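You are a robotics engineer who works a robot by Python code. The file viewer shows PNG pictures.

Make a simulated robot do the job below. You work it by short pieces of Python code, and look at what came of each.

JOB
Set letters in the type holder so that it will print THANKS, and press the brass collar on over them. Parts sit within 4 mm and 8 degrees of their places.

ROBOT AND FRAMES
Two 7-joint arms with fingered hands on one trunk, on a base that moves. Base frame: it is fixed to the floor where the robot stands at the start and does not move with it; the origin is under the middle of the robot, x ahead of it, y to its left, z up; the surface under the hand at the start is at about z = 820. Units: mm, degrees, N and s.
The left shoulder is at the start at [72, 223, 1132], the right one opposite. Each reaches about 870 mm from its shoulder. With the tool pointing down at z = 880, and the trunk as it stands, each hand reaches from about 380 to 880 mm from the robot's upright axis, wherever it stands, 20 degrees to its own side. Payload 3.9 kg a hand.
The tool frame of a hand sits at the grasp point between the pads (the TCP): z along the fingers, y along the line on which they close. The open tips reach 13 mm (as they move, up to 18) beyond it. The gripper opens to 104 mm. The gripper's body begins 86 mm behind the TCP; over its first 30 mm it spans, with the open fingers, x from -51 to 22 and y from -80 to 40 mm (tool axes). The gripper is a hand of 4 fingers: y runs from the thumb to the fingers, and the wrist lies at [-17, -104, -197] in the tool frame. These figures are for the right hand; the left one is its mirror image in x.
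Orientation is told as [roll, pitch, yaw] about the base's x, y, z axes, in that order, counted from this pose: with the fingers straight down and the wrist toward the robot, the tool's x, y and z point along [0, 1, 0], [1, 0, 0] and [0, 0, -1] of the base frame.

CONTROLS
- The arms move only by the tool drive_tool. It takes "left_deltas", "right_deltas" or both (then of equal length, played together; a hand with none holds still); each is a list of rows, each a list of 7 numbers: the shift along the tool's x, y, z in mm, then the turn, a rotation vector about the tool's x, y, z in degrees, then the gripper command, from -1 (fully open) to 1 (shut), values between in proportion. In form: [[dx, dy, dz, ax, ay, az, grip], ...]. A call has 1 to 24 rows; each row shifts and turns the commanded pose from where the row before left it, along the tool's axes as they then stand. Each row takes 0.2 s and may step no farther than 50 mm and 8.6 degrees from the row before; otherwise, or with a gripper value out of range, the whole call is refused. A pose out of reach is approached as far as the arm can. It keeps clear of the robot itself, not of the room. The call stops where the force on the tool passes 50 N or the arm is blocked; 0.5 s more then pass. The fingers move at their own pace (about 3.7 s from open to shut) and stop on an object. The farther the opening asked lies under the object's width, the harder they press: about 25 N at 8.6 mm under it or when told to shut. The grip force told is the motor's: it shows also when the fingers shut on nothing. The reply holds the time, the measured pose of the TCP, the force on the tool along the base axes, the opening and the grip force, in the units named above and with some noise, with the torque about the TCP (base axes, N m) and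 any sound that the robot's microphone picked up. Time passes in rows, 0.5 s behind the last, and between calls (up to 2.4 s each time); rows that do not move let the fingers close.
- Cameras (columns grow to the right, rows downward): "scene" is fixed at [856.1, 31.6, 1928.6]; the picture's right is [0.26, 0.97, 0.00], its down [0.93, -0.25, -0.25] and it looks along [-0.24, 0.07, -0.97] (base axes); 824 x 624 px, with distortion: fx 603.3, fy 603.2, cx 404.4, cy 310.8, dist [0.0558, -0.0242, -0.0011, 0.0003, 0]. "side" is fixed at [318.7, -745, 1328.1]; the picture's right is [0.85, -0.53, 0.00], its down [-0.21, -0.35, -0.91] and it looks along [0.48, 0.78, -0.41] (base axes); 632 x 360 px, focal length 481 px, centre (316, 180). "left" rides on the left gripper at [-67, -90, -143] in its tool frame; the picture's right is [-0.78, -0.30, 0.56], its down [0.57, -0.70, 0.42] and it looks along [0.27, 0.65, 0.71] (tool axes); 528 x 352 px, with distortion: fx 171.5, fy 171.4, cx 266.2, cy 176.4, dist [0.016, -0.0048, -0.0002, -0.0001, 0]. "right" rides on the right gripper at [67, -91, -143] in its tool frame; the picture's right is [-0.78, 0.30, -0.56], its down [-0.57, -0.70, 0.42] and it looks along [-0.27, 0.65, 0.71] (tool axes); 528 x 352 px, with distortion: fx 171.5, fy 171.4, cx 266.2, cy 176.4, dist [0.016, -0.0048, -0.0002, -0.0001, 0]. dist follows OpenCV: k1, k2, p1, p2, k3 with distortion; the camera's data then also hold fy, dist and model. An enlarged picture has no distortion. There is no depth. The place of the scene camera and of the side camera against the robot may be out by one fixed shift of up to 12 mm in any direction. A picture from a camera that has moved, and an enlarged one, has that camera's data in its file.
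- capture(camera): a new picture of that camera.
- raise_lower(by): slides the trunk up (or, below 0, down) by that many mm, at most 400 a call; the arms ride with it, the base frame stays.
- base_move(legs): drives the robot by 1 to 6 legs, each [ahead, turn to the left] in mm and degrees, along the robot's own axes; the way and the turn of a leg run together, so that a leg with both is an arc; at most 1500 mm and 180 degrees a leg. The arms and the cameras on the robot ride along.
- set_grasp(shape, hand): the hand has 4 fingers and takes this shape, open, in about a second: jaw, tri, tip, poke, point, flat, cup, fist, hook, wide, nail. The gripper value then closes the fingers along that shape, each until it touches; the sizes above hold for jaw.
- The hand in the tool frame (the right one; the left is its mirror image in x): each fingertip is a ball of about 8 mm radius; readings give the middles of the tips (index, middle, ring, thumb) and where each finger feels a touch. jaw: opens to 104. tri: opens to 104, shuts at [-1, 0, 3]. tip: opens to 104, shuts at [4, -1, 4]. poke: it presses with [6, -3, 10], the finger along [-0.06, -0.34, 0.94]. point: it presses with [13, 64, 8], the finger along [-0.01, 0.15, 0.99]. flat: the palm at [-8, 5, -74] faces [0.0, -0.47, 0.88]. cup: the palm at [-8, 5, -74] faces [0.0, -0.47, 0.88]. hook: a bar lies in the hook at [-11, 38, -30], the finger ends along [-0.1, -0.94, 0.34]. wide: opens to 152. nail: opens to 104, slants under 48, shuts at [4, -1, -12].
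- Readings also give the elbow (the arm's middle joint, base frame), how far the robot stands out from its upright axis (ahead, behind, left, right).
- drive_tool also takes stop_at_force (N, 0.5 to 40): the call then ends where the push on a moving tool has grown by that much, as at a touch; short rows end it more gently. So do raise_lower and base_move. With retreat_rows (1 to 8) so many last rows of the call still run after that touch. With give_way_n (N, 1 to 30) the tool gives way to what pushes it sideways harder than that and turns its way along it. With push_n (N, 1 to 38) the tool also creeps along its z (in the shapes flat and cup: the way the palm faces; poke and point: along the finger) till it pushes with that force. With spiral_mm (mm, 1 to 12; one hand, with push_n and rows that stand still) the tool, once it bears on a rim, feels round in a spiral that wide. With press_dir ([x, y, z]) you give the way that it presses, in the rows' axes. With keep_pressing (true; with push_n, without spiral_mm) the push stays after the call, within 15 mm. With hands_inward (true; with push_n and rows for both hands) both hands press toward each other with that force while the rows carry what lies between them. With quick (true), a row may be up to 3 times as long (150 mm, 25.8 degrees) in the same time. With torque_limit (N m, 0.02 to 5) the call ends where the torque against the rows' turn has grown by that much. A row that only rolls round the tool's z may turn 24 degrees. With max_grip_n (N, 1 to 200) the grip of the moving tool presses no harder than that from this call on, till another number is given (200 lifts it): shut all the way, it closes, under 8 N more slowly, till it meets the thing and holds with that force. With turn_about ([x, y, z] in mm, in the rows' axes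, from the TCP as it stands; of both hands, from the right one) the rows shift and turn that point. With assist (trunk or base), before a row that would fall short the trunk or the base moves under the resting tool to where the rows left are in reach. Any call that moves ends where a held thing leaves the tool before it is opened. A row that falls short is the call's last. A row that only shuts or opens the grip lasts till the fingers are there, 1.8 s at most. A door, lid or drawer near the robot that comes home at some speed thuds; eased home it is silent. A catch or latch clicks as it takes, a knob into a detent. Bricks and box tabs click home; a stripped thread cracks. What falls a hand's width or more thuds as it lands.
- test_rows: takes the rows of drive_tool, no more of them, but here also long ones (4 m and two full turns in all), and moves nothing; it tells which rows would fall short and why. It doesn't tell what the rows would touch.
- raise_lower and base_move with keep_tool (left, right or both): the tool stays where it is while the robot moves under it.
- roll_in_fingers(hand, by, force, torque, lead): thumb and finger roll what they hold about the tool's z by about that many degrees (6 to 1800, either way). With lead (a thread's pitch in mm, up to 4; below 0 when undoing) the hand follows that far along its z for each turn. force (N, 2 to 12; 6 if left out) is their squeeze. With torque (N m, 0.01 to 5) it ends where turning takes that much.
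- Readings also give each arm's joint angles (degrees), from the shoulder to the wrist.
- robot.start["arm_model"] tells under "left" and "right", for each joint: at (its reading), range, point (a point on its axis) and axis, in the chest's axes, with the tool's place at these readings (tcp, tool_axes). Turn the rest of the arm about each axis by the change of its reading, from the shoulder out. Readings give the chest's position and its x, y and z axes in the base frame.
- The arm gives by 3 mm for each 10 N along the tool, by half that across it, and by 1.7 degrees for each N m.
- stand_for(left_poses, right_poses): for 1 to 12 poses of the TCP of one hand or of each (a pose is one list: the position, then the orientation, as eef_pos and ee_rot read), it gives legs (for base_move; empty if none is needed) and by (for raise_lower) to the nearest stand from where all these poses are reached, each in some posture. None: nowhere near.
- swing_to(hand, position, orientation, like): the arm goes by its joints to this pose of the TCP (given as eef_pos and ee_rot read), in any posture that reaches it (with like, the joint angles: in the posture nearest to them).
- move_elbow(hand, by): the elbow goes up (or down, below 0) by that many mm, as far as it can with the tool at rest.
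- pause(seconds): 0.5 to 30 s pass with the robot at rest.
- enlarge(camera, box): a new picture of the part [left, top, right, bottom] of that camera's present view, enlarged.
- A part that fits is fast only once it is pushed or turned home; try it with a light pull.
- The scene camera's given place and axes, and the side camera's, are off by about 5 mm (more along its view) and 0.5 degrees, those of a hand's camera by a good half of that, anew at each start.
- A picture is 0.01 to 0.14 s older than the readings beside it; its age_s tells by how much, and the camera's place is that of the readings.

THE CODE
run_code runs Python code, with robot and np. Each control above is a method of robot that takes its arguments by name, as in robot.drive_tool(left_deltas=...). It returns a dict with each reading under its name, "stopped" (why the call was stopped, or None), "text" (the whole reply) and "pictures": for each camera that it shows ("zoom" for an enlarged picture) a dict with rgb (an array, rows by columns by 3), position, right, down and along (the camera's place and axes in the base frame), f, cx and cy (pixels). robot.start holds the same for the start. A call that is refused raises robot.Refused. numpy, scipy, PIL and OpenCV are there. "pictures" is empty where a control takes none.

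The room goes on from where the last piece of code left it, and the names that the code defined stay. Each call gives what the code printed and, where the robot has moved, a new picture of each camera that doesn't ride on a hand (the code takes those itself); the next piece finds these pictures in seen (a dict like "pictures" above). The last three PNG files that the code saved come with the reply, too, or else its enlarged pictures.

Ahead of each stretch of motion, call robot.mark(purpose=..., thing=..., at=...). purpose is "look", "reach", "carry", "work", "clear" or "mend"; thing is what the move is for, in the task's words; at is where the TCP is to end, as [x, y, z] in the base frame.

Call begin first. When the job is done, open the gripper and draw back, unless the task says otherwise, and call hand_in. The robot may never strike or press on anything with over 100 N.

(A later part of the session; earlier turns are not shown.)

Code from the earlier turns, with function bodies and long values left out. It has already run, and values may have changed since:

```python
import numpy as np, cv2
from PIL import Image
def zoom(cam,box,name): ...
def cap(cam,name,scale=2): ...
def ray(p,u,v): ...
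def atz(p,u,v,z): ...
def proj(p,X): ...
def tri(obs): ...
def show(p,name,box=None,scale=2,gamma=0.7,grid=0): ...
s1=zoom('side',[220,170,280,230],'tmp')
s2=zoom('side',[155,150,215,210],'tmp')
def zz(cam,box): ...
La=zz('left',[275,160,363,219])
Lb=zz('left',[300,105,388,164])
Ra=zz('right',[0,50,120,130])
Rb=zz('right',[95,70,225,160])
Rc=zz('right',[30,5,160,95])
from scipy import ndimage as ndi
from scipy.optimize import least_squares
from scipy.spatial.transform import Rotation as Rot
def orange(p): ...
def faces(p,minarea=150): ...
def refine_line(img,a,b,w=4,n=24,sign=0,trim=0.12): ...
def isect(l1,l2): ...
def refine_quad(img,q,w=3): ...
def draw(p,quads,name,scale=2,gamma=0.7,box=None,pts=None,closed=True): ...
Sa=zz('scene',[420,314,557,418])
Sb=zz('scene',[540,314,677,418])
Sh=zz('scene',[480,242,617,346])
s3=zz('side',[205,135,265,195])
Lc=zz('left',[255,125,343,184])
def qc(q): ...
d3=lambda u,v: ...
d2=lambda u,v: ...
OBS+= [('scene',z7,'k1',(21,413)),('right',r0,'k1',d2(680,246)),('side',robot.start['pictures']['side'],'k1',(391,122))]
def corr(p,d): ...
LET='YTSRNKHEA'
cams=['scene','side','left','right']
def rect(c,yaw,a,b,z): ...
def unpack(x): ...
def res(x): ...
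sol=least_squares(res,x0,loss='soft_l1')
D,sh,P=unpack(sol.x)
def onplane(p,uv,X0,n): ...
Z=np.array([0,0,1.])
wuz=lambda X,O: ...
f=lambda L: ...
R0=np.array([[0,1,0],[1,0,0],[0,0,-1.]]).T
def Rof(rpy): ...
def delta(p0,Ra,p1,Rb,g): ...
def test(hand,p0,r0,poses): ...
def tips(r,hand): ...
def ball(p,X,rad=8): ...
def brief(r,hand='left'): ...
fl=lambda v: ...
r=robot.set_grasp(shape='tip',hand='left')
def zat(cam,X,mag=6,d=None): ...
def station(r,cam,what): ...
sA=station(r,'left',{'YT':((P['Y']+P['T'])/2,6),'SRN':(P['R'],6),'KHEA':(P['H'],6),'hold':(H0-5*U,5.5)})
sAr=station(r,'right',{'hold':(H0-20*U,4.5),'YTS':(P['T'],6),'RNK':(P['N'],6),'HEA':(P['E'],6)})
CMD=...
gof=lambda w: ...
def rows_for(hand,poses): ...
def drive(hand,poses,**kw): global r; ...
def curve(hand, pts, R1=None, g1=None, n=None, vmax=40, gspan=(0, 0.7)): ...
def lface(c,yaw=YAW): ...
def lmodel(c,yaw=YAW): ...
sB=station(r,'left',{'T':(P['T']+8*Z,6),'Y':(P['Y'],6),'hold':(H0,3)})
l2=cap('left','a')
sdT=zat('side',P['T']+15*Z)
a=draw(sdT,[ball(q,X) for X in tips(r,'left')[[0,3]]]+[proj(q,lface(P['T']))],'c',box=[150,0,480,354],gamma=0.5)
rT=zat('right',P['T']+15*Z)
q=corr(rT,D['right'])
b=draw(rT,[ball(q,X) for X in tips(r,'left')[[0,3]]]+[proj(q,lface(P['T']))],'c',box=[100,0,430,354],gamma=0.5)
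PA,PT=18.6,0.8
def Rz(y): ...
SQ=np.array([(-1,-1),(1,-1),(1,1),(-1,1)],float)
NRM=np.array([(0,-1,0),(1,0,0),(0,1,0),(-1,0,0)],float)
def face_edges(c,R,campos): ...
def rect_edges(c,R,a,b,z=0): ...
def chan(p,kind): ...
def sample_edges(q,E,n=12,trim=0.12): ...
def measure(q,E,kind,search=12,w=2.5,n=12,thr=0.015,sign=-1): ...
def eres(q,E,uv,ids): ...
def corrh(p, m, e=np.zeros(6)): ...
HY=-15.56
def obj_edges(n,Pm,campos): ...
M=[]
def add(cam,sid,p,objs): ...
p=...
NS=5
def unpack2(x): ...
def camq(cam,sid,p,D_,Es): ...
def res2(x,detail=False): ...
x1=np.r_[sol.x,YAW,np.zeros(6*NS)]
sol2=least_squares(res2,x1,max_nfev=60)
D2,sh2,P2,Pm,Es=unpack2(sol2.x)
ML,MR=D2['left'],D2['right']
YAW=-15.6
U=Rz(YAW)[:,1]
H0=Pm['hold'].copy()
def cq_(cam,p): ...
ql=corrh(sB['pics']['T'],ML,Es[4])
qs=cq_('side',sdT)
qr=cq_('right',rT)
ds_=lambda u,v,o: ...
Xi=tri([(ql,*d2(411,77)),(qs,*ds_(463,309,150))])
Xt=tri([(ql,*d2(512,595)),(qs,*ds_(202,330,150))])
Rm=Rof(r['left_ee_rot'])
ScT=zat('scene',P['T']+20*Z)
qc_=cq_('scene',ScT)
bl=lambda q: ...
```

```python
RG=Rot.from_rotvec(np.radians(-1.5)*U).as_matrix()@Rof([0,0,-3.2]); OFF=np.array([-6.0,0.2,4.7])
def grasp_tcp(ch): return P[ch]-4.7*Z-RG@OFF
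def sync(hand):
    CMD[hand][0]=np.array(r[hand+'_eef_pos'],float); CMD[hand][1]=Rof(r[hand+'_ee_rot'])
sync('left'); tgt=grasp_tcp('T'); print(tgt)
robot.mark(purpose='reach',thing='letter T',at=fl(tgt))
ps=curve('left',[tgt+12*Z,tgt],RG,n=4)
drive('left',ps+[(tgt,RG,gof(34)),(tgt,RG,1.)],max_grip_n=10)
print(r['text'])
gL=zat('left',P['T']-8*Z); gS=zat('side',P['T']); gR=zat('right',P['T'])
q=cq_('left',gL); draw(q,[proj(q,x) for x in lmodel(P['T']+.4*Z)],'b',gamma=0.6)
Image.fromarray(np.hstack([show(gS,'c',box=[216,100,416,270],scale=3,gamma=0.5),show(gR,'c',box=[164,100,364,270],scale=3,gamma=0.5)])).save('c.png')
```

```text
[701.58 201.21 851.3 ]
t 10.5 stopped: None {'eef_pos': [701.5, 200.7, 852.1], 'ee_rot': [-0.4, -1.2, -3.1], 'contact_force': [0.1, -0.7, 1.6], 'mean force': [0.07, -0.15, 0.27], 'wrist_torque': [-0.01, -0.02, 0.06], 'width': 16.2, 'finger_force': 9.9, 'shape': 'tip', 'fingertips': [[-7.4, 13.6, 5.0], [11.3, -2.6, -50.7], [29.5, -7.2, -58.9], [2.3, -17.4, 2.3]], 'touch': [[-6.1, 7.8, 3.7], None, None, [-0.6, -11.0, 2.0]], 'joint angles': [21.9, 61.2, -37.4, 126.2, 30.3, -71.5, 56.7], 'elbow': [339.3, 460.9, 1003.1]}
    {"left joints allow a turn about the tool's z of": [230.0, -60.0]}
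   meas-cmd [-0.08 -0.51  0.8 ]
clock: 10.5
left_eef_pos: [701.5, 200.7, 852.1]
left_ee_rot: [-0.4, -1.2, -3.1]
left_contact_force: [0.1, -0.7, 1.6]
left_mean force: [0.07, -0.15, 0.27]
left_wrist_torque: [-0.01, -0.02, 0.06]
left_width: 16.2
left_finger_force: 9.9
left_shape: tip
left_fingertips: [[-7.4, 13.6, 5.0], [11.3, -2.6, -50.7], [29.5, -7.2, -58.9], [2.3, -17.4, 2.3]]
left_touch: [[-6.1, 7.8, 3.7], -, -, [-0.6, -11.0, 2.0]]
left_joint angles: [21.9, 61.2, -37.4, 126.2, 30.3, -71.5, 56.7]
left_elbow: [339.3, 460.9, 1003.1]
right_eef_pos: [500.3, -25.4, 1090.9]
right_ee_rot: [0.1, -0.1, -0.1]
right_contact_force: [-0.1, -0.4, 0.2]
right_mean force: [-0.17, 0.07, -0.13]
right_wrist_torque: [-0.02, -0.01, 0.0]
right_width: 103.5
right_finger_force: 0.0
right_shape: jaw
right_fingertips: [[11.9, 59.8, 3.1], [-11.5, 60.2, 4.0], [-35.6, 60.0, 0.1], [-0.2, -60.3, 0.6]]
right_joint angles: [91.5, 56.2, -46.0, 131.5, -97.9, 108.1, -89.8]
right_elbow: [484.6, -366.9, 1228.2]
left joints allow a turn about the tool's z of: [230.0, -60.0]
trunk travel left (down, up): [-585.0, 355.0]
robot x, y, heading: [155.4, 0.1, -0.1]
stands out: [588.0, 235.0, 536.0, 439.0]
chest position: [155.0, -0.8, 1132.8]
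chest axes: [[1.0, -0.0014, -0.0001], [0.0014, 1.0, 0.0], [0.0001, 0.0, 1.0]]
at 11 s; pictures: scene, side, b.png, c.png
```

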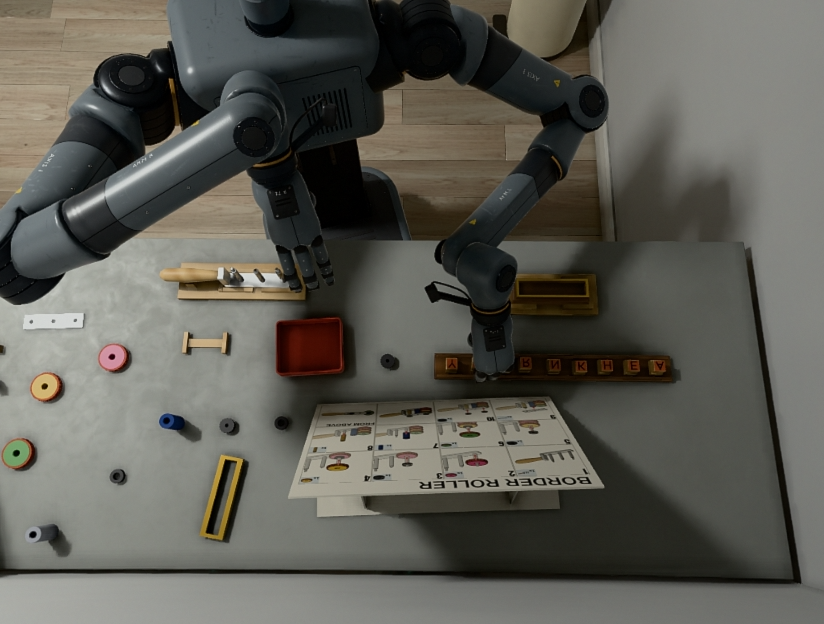

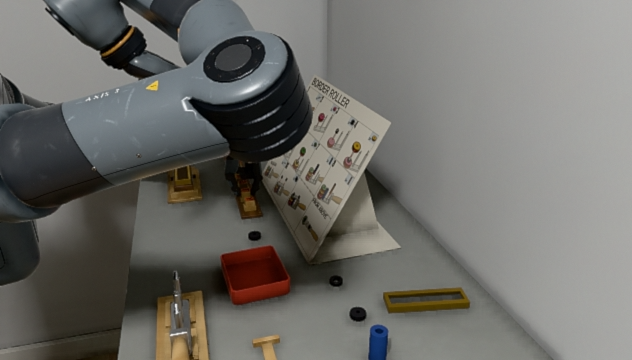

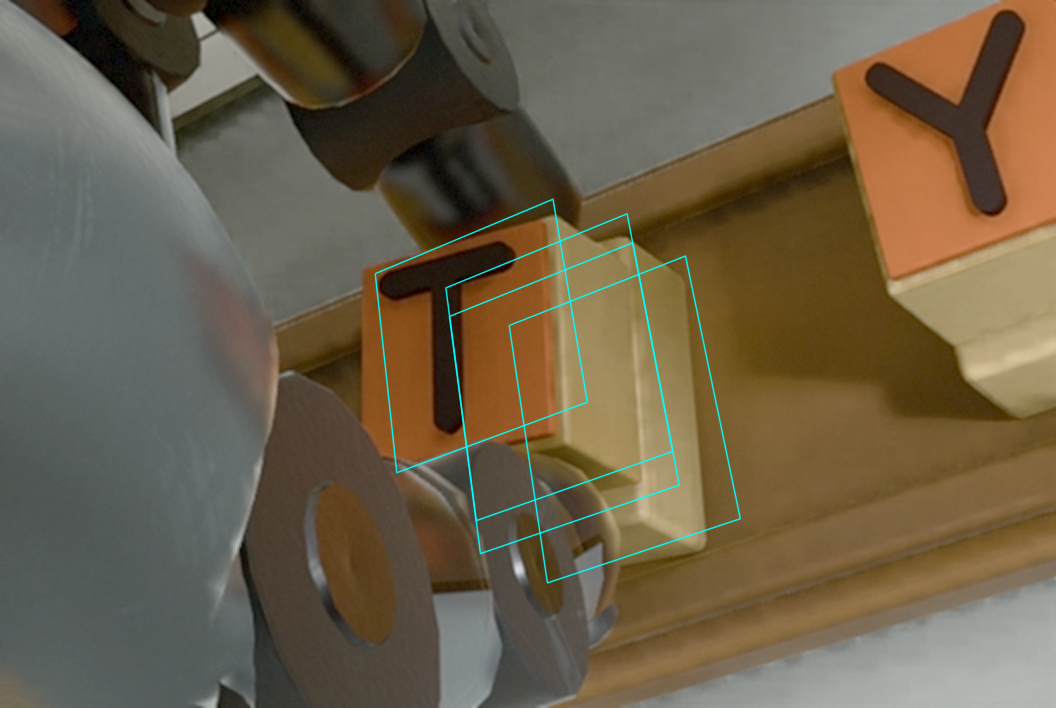

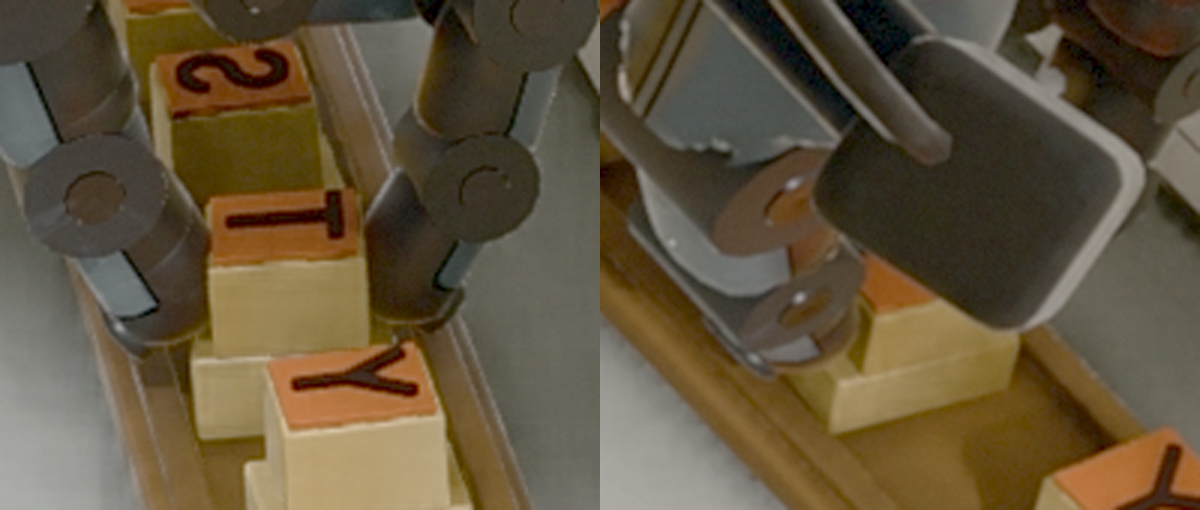

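```python
ZS,ZB=-12.9,-24.4   # shoulder and sole under the pad's middle
def body_edges(c,R,which):
    e=0.2
    Ed={'sole_u':[(-12,-10+e,ZB+e),(12,-10+e,ZB+e)],'footfar':[(13-e,-10+e,ZB+1),(13-e,-10+e,ZS-1)],'neckfar':[(10-e,-10+e,ZS+4),(10-e,-10+e,-1)],
        'sole_w':[(-13+e,-9,ZB+e),(-13+e,-3,ZB+e)],'footnear':[(-13+e,10-e,ZB+1),(-13+e,10-e,ZS-1)],'sole_w2':[(-13+e,-9,ZB+e),(-13+e,9,ZB+e)]}
    return np.array([[c+R@np.array(x,float) for x in Ed[k]] for k in which])
def measure_g(q,E,w=4,n=10):
    a=np.log(q['rgb'].astype(float)+10); pts,nr,ids=sample_edges(q,E,n,0.08); ds=np.arange(-w,w+.01,0.1)
    Pp=pts[:,None]+ds[None,:,None]*nr[:,None]; G=0
    for k in range(3):
        gy,gx=np.gradient(ndi.gaussian_filter(a[...,k],0.8))
        G=G+(ndi.map_coordinates(gx,[Pp[...,1],Pp[...,0]],order=1)*nr[:,None,0]+ndi.map_coordinates(gy,[Pp[...,1],Pp[...,0]],order=1)*nr[:,None,1])**2
    G=ndi.gaussian_filter1d(np.sqrt(G),4,axis=1,mode='nearest'); j=G.argmax(1); ok=(G.max(1)>0.05)&(j>1)&(j<len(ds)-2)
    return (pts+ds[j][:,None]*nr)[ok],ids[ok]
LE=['sole_u','footfar','neckfar','sole_w']
def fit_letter(views,c0,Rl,zsig=0.3,tsig=4,search=20):
    x=np.zeros(6); pose=lambda x:(c0+x[:3],Rl@Rot.from_rotvec(np.radians(x[3:])).as_matrix())
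    for it,(s,w,wb) in enumerate([(search,7,0),(3,4,7),(0,2.5,4),(0,2,2.5)]):
        c,R=pose(x); ms=[]
        for q,which in views:
            ms.append((q,None,*measure(q,face_edges(c,R,q['position']),'orange',search=s,w=w,n=16)))
            if wb and which: ms.append((q,which,*measure_g(q,body_edges(c,R,which),wb)))
        def f(x):
            c,R=pose(x); o=[x[:2]/5,[x[2]/zsig],x[3:5]/(tsig if wb else 0.5),[x[5]/8]]
            for q,which,uv,ids in ms:
                e=eres(q,face_edges(c,R,q['position']) if which is None else body_edges(c,R,which),uv,ids)/(2 if it<2 else 0.6)
                o.append(np.sign(e)*np.sqrt(np.log1p(e*e))*0.6)
            return np.concatenate(o)
        x=least_squares(f,x).x
    return pose(x)
def lwire(c,R): return [c+np.c_[SQ*[a/2,b/2],[z]*4]@R.T for a,b,z in[(PA,PA,.4),(26,20,ZS),(26,20,ZB)]]+[c+np.array([(-10,-10,-.4),(10,-10,-.4),(10,-10,ZS),(13,-10,ZS),(13,-10,ZB),(-13,-10,ZB),(-13,-10,ZS),(-10,-10,ZS)])@R.T]
def ang(R): return np.degrees(Rot.from_matrix(Rz(YAW).T@R).as_rotvec())
ql=cq_('left',gL); qs=cq_('side',gS)
c,R=fit_letter([(ql,LE)],P['T'],Rz(YAW-4)); print(wuz(c,P['T']),ang(R))
c2,R2=fit_letter([(ql,LE),(qs,[])],c,R,zsig=2,search=4); print(wuz(c2,P['T']),ang(R2))
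cy_,Ry=fit_letter([(ql,[])],P['Y'],Rz(YAW),tsig=0.1); print('Y',wuz(cy_,P['Y']),ang(Ry))
draw(ql,[proj(ql,x) for x in lwire(c,R)],'b',gamma=0.6,box=[130,70,400,320],scale=3); draw(qs,[proj(qs,x) for x in lwire(c,R)],'c',box=[216,100,416,270],scale=4,gamma=0.5);
```

```text
[-0.03  1.95  0.29] [-1.12  2.9  -5.68]
[-1.21  1.04  2.22] [-0.65  1.77 -5.61]
Y [0.82 0.62 0.22] [ 0.   -0.03  0.06]
at 11 s; pictures: b.png, c.png
```

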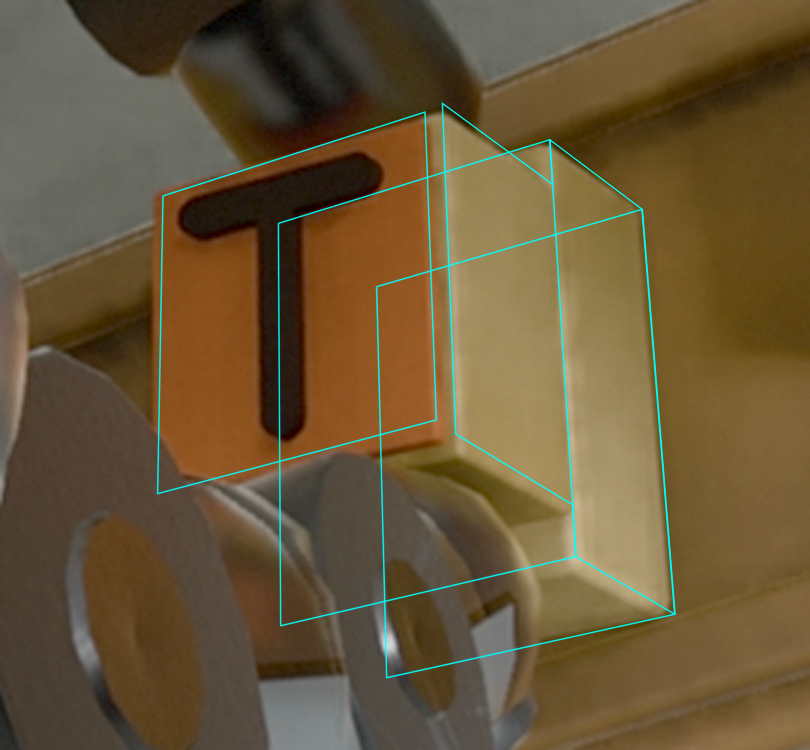

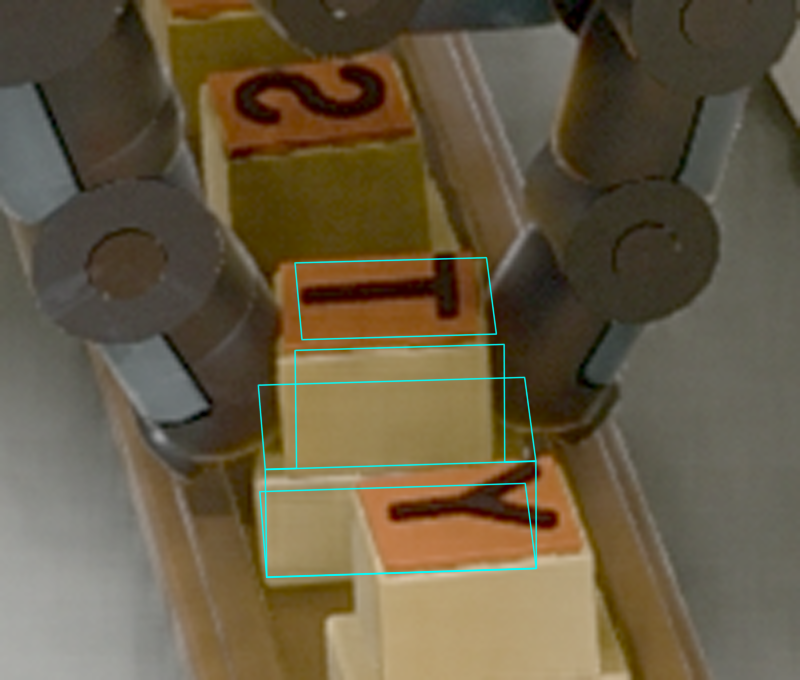

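```python
gY=zat('left',P['Y']-8*Z)
ims=[]
for p,ch,e in [(sB['pics']['T'],'T',Es[4]),(sB['pics']['Y'],'Y',Es[4]),(gY,'Y',np.zeros(6))]:
    q=corrh(p,ML,e); c_,R_=fit_letter([(q,[])],P[ch],Rz(YAW),zsig=0.02,tsig=0.05)
    mmpx=np.linalg.norm(q['position']-c_)/q['f']
    E=face_edges(c_,R_,q['position']); uv,ids=measure(q,E,'orange',search=0,w=4,n=16); e1=eres(q,E,uv,ids)
    E=body_edges(c_,R_,LE); uv2,ids2=measure_g(q,E,5); e2=eres(q,E,uv2,ids2)
    print(ch,wuz(c_,P[ch]),ang(R_),round(mmpx,3),'pad',[round(float(np.median(e1[ids==i])),1) for i in range(4)],'body',[round(float(np.median(e2[ids2==i])),1) for i in range(4)])
    c3,R3=fit_letter([(q,LE)],P[ch],Rz(YAW),zsig=0.02); print('  free',wuz(c3,P[ch]),ang(R3))
    u,v=proj(q,c_-10*Z)[0].astype(int); ims.append(draw(q,[proj(q,x) for x in lwire(c_,R_)],'b',gamma=0.7,box=[u-115,v-110,u+115,v+110],scale=2.5,pts=np.vstack([uv,uv2])))
Image.fromarray(np.hstack(ims)).save('b.png')
```

```text
T [ 0.03 -0.02 -0.  ] [-0.01 -0.   -0.38] 0.196 pad [0.4, -0.1, 0.5, -0.1] body [-1.9, 0.3, -0.8, 1.8]
  free [ 0.05 -0.04  0.  ] [-1.04  1.32  0.3 ]
Y [-0.03  0.01  0.  ] [-0.   -0.01  0.07] 0.183 pad [0.1, -0.3, 0.1, -0.2] body [-1.9, -0.9, -1.6, 2.1]
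  free [-0.07  0.01  0.  ] [-0.83  0.9   0.02]
Y [0.92 0.65 0.  ] [ 0.   -0.01  0.19] 0.16 pad [-0.2, -0.8, -0.3, -0.3] body [-2.5, -1.3, -2.0, 3.3]
  free [0.77 0.63 0.  ] [-0.91  1.21 -0.05]
at 11 s; pictures: b.png
```

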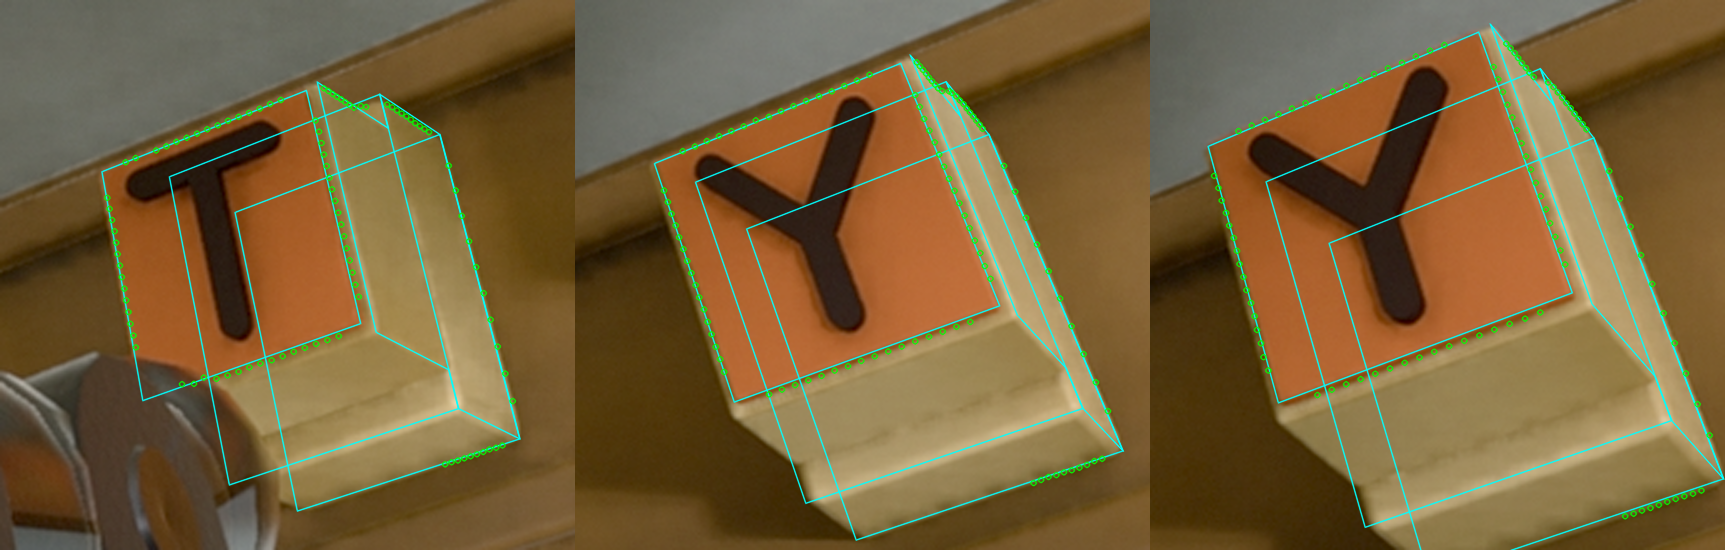

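```python
ZS,ZB=-13.1,-25.1
def register(items,psig=0.6,asig=0.1,search=12):
    # items: (picture with mount correction, edge function, channel); returns the station's error
    x=np.zeros(6)
    for it,(s,w) in enumerate([(search,4),(0,3),(0,2)]):
        ms=[]
        for q0,Ef,kind in items:
            q=corr(q0,x); ms.append((q0,Ef,*measure(q,Ef(q['position']),kind,search=s,w=w,n=30 if kind!='orange' else 14)))
        def f(x):
            o=[x[:3]/psig,x[3:]/asig]
            for q0,Ef,uv,ids in ms:
                q=corr(q0,x); e=eres(q,Ef(q['position']),uv,ids)/(1.5 if it==0 else 0.4); o.append(np.sign(e)*np.sqrt(np.log1p(e*e))*0.5)
            return np.concatenate(o)
        x=least_squares(f,x).x
    return x
LF=lambda c,R=None:(lambda pos:face_edges(c,Rz(YAW) if R is None else R,pos))
e=register([(cq_('left',gY),LF(P['Y']),'orange')]); print('station',e)
ql=corr(cq_('left',gL),e)
c,R=fit_letter([(ql,LE)],P['T'],Rz(YAW-5.5)); print(wuz(c,P['T']),ang(R))
c,R=fit_letter([(ql,LE),(qs,[])],c,R,zsig=1,search=5); print(wuz(c,P['T']),ang(R))
def camB(q): return np.array([q['right'],q['down'],q['along']]).T
print('depth',np.linalg.norm(c-ql['position']),camB(ql).T@(c-ql['position']))
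def set_inhand(c,R,e):
    global IH
    Rt=Rot.from_rotvec(np.radians(e[3:])).as_matrix()@Rof(r['left_ee_rot']); IH=(Rt.T@(c-np.array(r['left_eef_pos'])-e[:3]),Rt.T@R); print('in hand',IH[0])
set_inhand(c,R,e)
def tcp_for(c,R=None):
    Rt=(Rz(YAW) if R is None else R)@IH[1].T; return c-Rt@IH[0],Rt
ZSEAT=-12.0-ZB   # pad's middle over the rim when the letter stands on the pocket floor
slot=lambda u,h=0:H0+u*U+(ZSEAT+h)*Z
tp,Rt=tcp_for(slot(-47,17)); print(tp,Rot.from_matrix(Rt@R0.T).as_euler('xyz',degrees=True))
```

```text
station [-0.4  -0.27 -0.69 -0.    0.09 -0.02]
[-0.86  1.2   0.17] [-0.26  1.96 -5.83]
[-1.46  0.78  1.06] [ 0.04  1.22 -5.96]
depth 177.4908585350104 [  2.72  33.72 174.24]
in hand [-4.16 -0.49 -0.97]
[591.28 325.16 893.12] [-0.77 -2.28  2.85]
at 11 s; pictures: none, as the robot has not moved
```

```python
robot.mark(purpose='carry',thing='letter T',at=fl(tcp_for(slot(-50.7))[0]))
p0=CMD['left'][0]
drive('left',curve('left',[p0+85*Z,tp+40*Z,tp],Rt,n=10))
HF=lambda pos:rect_edges(H0,Rz(Pm['hy']),*Pm['hs'])
def held():
    Rt=Rof(r['left_ee_rot']); return np.array(r['left_eef_pos'])+Rt@IH[0],Rt@IH[1]
c0,Rl=held()
hL=zat('left',c0-14*Z); hL2=zat('left',c0-20*Z+20*U,3); hS=zat('side',c0-14*Z); hR=zat('right',c0-14*Z,4); hC=zat('scene',H0)
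q=cq_('left',hL); a=draw(q,[proj(q,x) for x in lwire(c0,Rl)]+[proj(q,HF(0)[:,0])],'a',gamma=0.6,scale=1.5); b=show(hL2,'a',scale=1.5,gamma=0.6); Image.fromarray(np.vstack([a,b])).save('a.png')
Image.fromarray(np.hstack([show(hS,'c',box=[196,0,436,354],scale=2,gamma=0.5),show(hR,'c',box=[0,0,400,354],scale=2,gamma=0.5)])).save('c.png'); show(hC,'b',scale=1);
```

```text
t 13.1 stopped: None {'eef_pos': [590.7, 325.1, 890.4], 'ee_rot': [-1.0, -2.1, 3.1], 'contact_force': [-0.9, 0.0, -0.4], 'wrist_torque': [0.0, 0.03, 0.0], 'width': 15.1, 'finger_force': 10.3, 'shape': 'tip', 'fingertips': [[-7.7, 12.3, 3.8], [10.5, -2.0, -57.0], [29.3, -4.2, -64.0], [-0.5, -18.5, 2.4]], 'touch': [[-6.9, 8.2, 3.4], None, None, [-1.9, -11.7, 2.7]], 'joint angles': [-50.3, 92.6, 25.9, 143.4, 39.4, -47.5, 66.5], 'elbow': [180.8, 506.5, 1166.2]}
    {"left joints allow a turn about the tool's z of": [220.0, -110.0]}
   meas-cmd [-0.58 -0.06 -2.72]
at 13 s; pictures: scene, side, a.png, c.png, b.png
```

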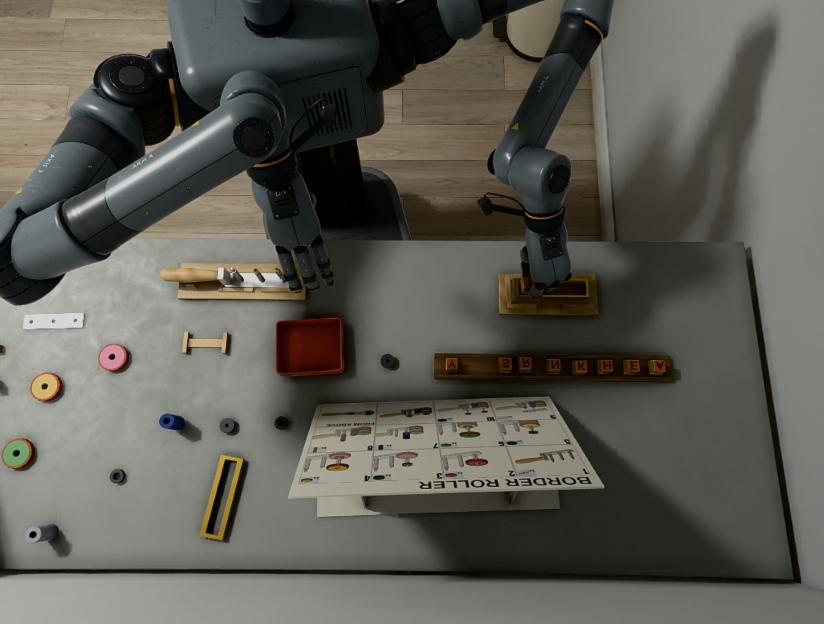

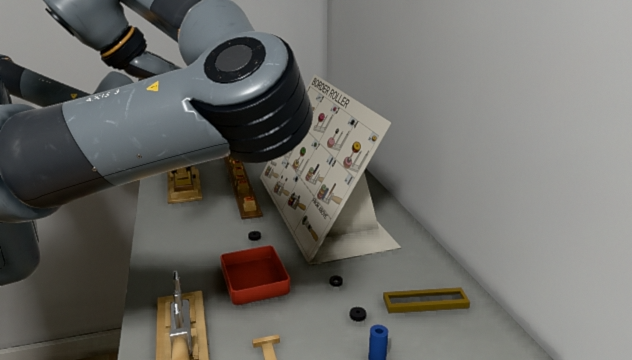

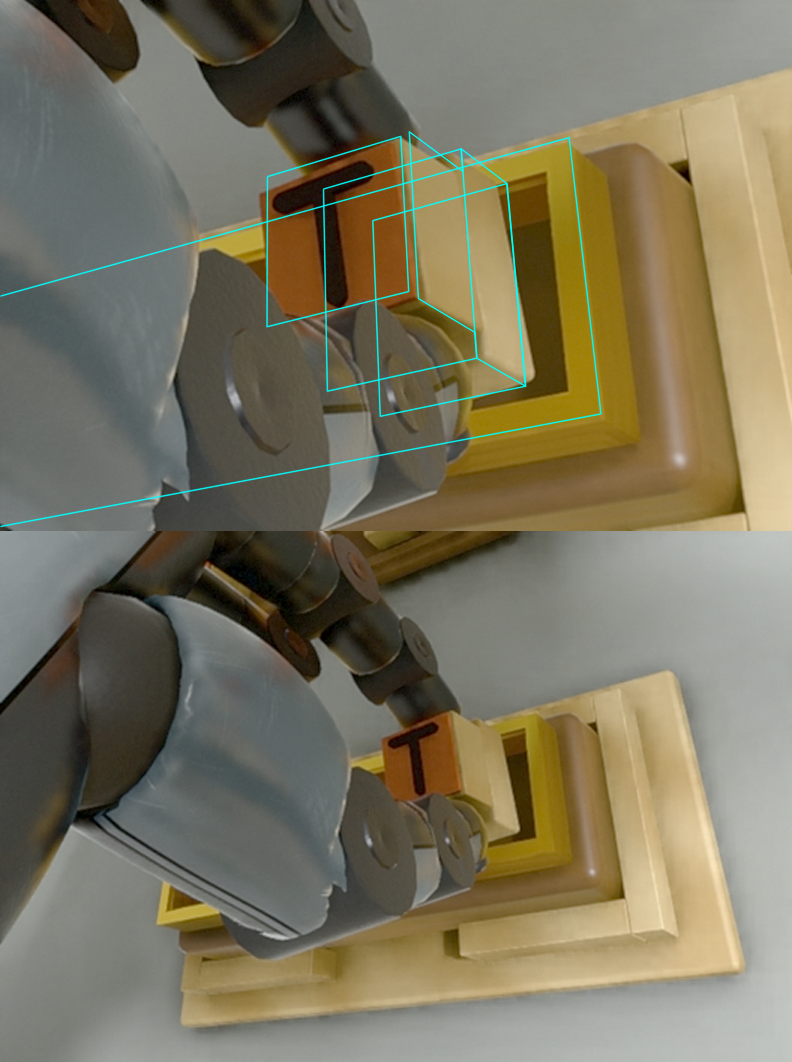

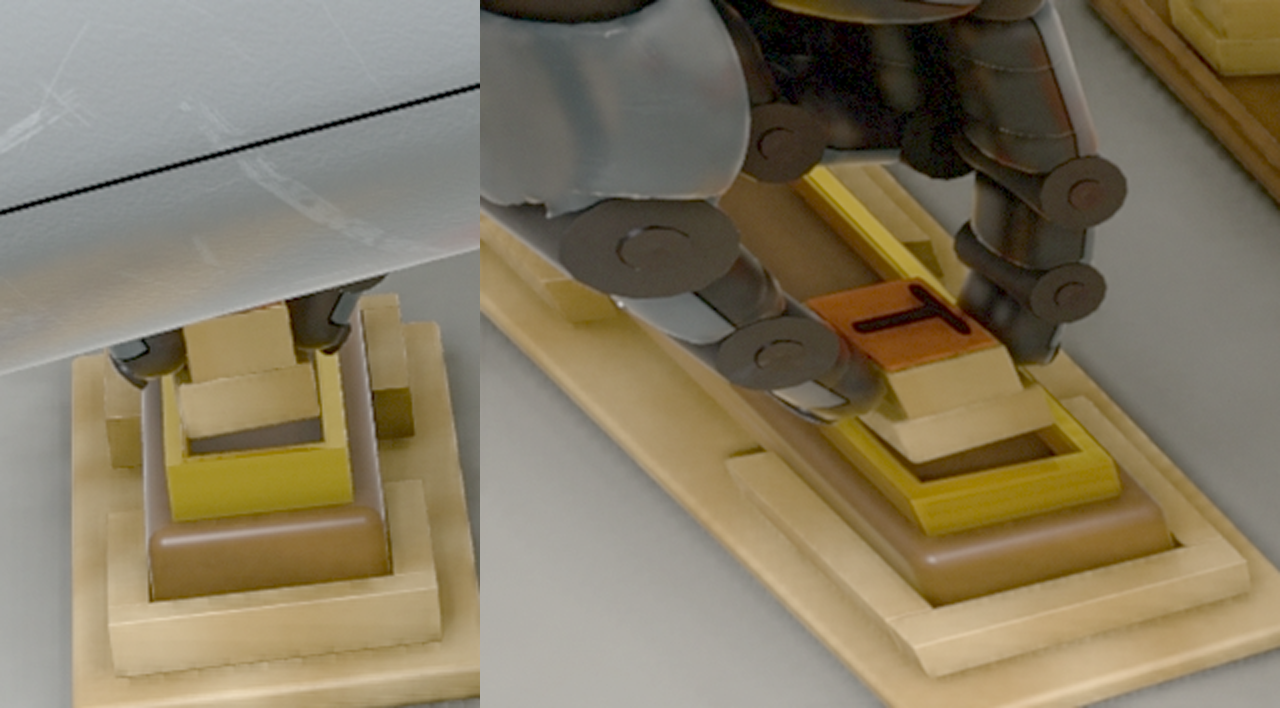

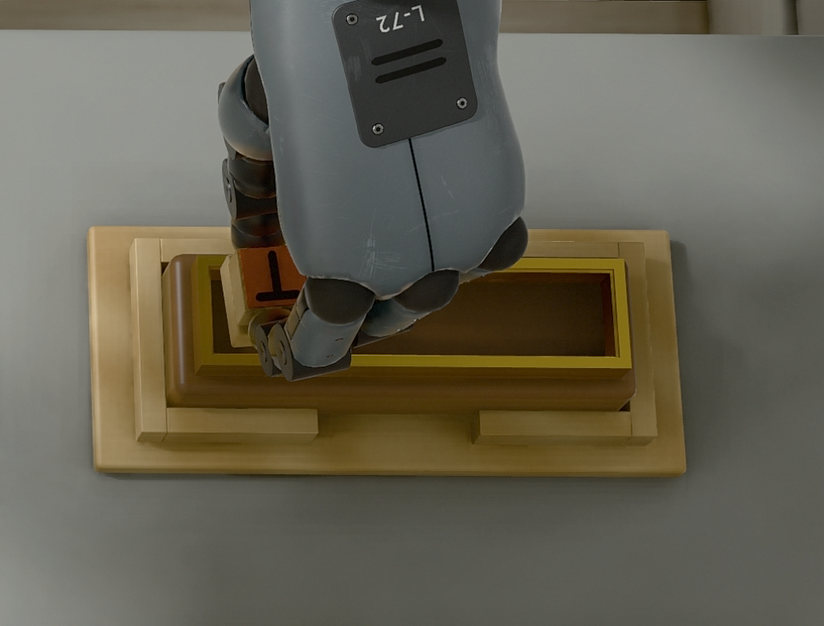

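```python
def body_edges(c,R,which):
    e=0.2
    Ed={'sole_u':[(-12,-10+e,ZB+e),(12,-10+e,ZB+e)],'footfar':[(13-e,-10+e,ZB+1),(13-e,-10+e,ZS-1)],'neckfar':[(10-e,-10+e,ZS+4),(10-e,-10+e,-1)],
        'sole_w':[(-13+e,-9,ZB+e),(-13+e,-3,ZB+e)],'neckfar2':[(10-e,-10+e,ZS+1),(10-e,-10+e,-1)]}
    return np.array([[c+R@np.array(x,float) for x in Ed[k]] for k in which])
def look_holder(c0=None,Rl=None,use=('left','right','scene','side'),pics=None,zsig=1.0,LEd=LE):
    global LV,eL
    if c0 is None: c0,Rl=held()
    if pics is None: pics=dict(left=zat('left',c0-14*Z),left2=zat('left',H0,2.5),side=zat('side',c0-14*Z),right=zat('right',c0-14*Z,5),right2=zat('right',H0-35*U,4),scene=zat('scene',H0))
    q={k:cq_(k.rstrip('2'),p) for k,p in pics.items()}
    eL=register([(q['left'],HF,'yellow'),(q['left2'],HF,'yellow')],search=6); eR=register([(q[k],HF,'yellow') for k in q if k.startswith('right')],search=6)
    eC=register([(q['scene'],HF,'yellow')],psig=1,asig=0.001,search=4)
    print('station errors L',eL,'R',eR,'scene',eC[:3])
    q['left']=corr(q['left'],eL); q['right']=corr(q['right'],eR)
    ed={'left':LEd,'right':['sole_u','footfar','neckfar2'] if 'sole_u' in LEd else ['neckfar2'],'scene':[],'side':['sole_u','footfar','neckfar2']}
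    c,R=fit_letter([(q['left'],LEd)],c0+eL[:3],Rl,zsig=0.3); print('left only',wuz(c,H0),ang(R))
    c,R=fit_letter([(q[k],ed[k]) for k in use],c,R,zsig=zsig,search=4)
    print('pad',wuz(c,H0),'sole',wuz(c+R@[0,0,ZB],H0),'angles',ang(R))
    ims=[]
    for k in ('left','right','scene','side'):
        u,v=proj(q[k],c-12*Z)[0]; s=int(30*q[k]['f']/((c-q[k]['position'])@q[k]['along'])); s=min(s,170); Hh,Ww=q[k]['rgb'].shape[:2]
        l=int(np.clip(u-s,0,Ww-2*s)); t=int(np.clip(v-s,0,Hh-2*s))
        ims.append(cv2.resize(draw(q[k],[proj(q[k],x) for x in [lwire(c,R)[i] for i in(0,3)]]+[proj(q[k],HF(0)[:,0])],'a',gamma=0.6,box=[l,t,l+2*s,t+2*s],scale=280/s),(560,560)))
    Image.fromarray(np.vstack([np.hstack(ims[:2]),np.hstack(ims[2:])])).save('a.png'); LV=q
    return c,R
c,R=look_holder(use=('left','right','scene'))
```

```text
station errors L [-0.42 -0.07 -0.54 -0.04  0.07  0.02] R [ 0.01  0.26  0.23  0.09 -0.02  0.05] scene [ 0.19 -0.14  0.06]
left only [ -1.16 -47.47  26.96] [-1.7   3.65  8.57]
pad [ -2.18 -47.59  27.74] sole [ -2.47 -48.8    2.67] angles [-2.72  0.81  6.49]
at 13 s; pictures: a.png
```

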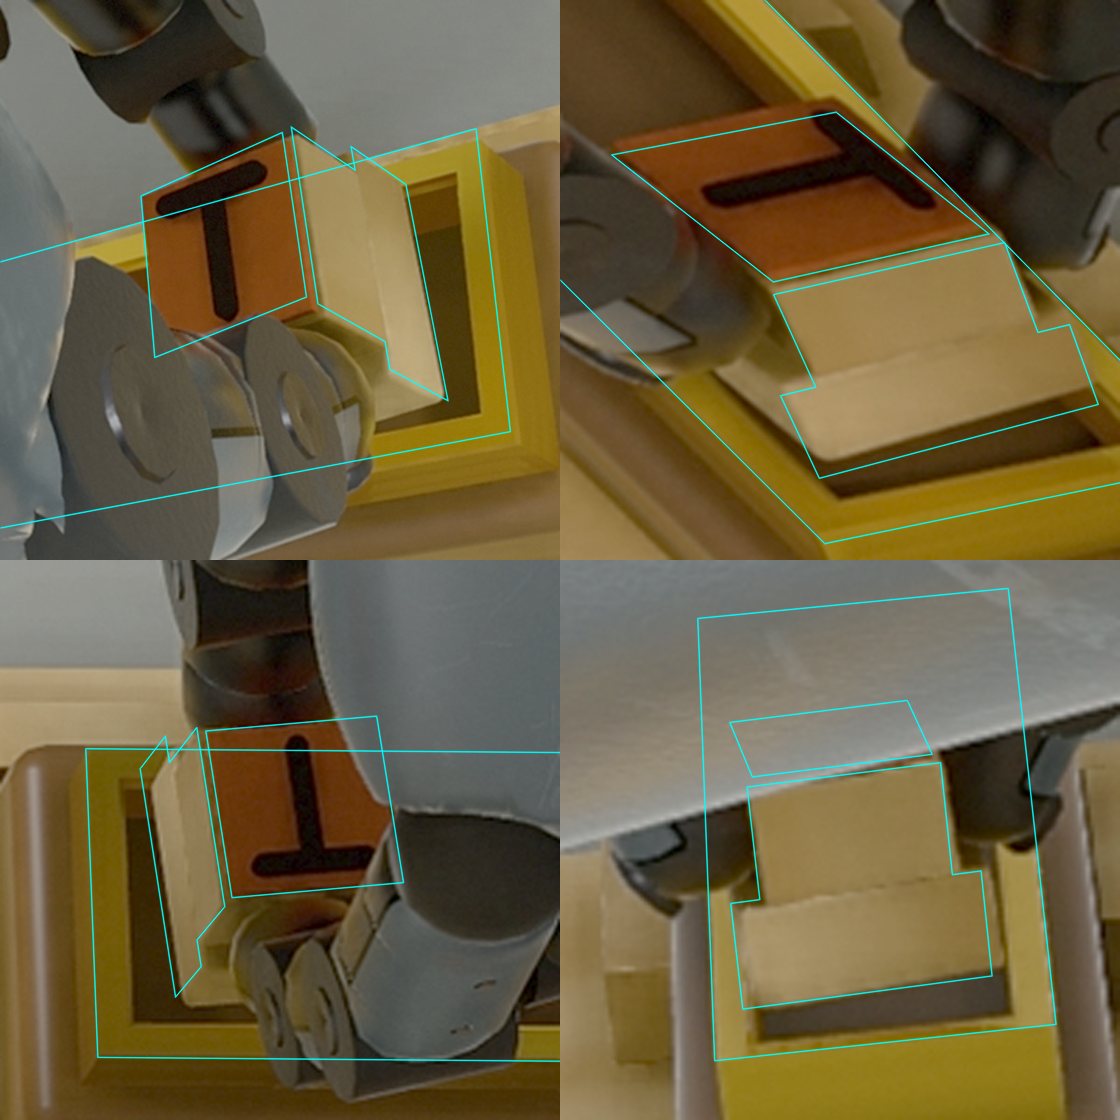

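```python
def search_letter(views,c0,Rl,sig=(2,2,1.5,5,5,6),N=1500,seed=0):
    rng=np.random.default_rng(seed); sig=np.array(sig,float); prep=[]
    for q,which in views:
        Ef=(face_edges(c0,Rl,q['position'])-c0)@Rl; Eb=body_edges(np.zeros(3),np.eye(3),which) if which else np.zeros((0,2,3))
        for E,kind in((Ef,0),(Eb,1)):
            if len(E)==0: continue
            pts=[];ts=[];sg=[]
            for A,B in E:
                L=np.linalg.norm(B-A); n=max(4,int(L/1.8)); ss=np.linspace(.08,.92,n)
                pts+=list(A+ss[:,None]*(B-A)); ts+=[(B-A)/L]*n
            prep.append((q,kind,np.array(pts),np.array(ts)))
    def maps(bl):
        out=[]
        for q,kind,_,_ in prep:
            s=max(0.8,bl*q['f']/((c0-q['position'])@q['along']))
            chs=[chan(q,'orange')] if kind==0 else [np.log(q['rgb'][...,k].astype(float)+10) for k in range(3)]
            out.append([(ndi.gaussian_filter(a,s,order=(0,1))*s*2.5,ndi.gaussian_filter(a,s,order=(1,0))*s*2.5) for a in chs])
        return out
    def score(X,mp):
        Rs=Rl@Rot.from_rotvec(np.radians(X[:,3:])).as_matrix(); tot=-0.5*((X/sig)**2).sum(1)*0.5
        for (q,kind,pts,ts),m in zip(prep,mp):
            A=c0+X[:,None,:3]+np.einsum('nij,kj->nki',Rs,pts); B=A+np.einsum('nij,kj->nki',Rs,ts)
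            a=proj(q,A.reshape(-1,3)); t=proj(q,B.reshape(-1,3))-a; t/=np.linalg.norm(t,axis=1)[:,None]
            g=[ndi.map_coordinates(gx,[a[:,1],a[:,0]],order=1)*t[:,1]-ndi.map_coordinates(gy,[a[:,1],a[:,0]],order=1)*t[:,0] for gx,gy in m]
            v=np.tanh(np.maximum(g[0],0)/0.2) if kind==0 else np.tanh(np.sqrt(sum(x*x for x in g))/0.8)
            tot=tot+v.reshape(len(X),-1).sum(1)
        return tot
    mu=np.zeros(6); C=np.diag(sig**2)
    for bl,its in((0.8,4),(0.45,5),(0.2,6)):
        mp=maps(bl); C=C*2 if bl<0.8 else C
        for _ in range(its):
            X=rng.multivariate_normal(mu,C,N); s=score(X,mp); el=X[np.argsort(-s)[:N//12]]; C=(el-mu).T@(el-mu)/len(el); mu=el.mean(0)
    return c0+mu[:3],Rl@Rot.from_rotvec(np.radians(mu[3:])).as_matrix()
def mosaic(q,c,R,keys=('left','right','scene','side'),name='a'):
    ims=[]
    for k in keys:
        u,v=proj(q[k],c-12*Z)[0]; s=int(30*q[k]['f']/((c-q[k]['position'])@q[k]['along'])); s=min(s,170); Hh,Ww=q[k]['rgb'].shape[:2]
        l=int(np.clip(u-s,0,Ww-2*s)); t=int(np.clip(v-s,0,Hh-2*s))
        ims.append(cv2.resize(draw(q[k],[proj(q[k],x) for x in [lwire(c,R)[i] for i in(0,3)]]+[proj(q[k],HF(0)[:,0])],name,gamma=0.6,box=[l,t,l+2*s,t+2*s],scale=280/s),(560,560)))
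    Image.fromarray(np.vstack([np.hstack(ims[:2]),np.hstack(ims[2:])]) if len(ims)==4 else np.hstack(ims)).save(name+'.png')
RE=['sole_u','footfar','neckfar2']
def rep(c,R,t=''): print(t,'pad',wuz(c,H0),'sole',wuz(c+R@[0,0,ZB],H0),'angles',ang(R))
c0,Rl=held(); c0=c0+eL[:3]
rep(*search_letter([(LV['left'],LE)],c0,Rl),'left only')
c,R=search_letter([(LV['left'],LE),(LV['right'],RE),(LV['scene'],[]),(LV['side'],RE)],c0,Rl); rep(c,R,'all'); mosaic(LV,c,R)
```

```text
left only pad [ -1.46 -47.53  27.27] sole [ -2.65 -48.64   2.22] angles [-2.33  2.89  8.25]
all pad [ -1.82 -47.4   27.98] sole [ -0.16 -47.35   2.94] angles [-0.06 -3.79  5.41]
at 13 s; pictures: a.png
```

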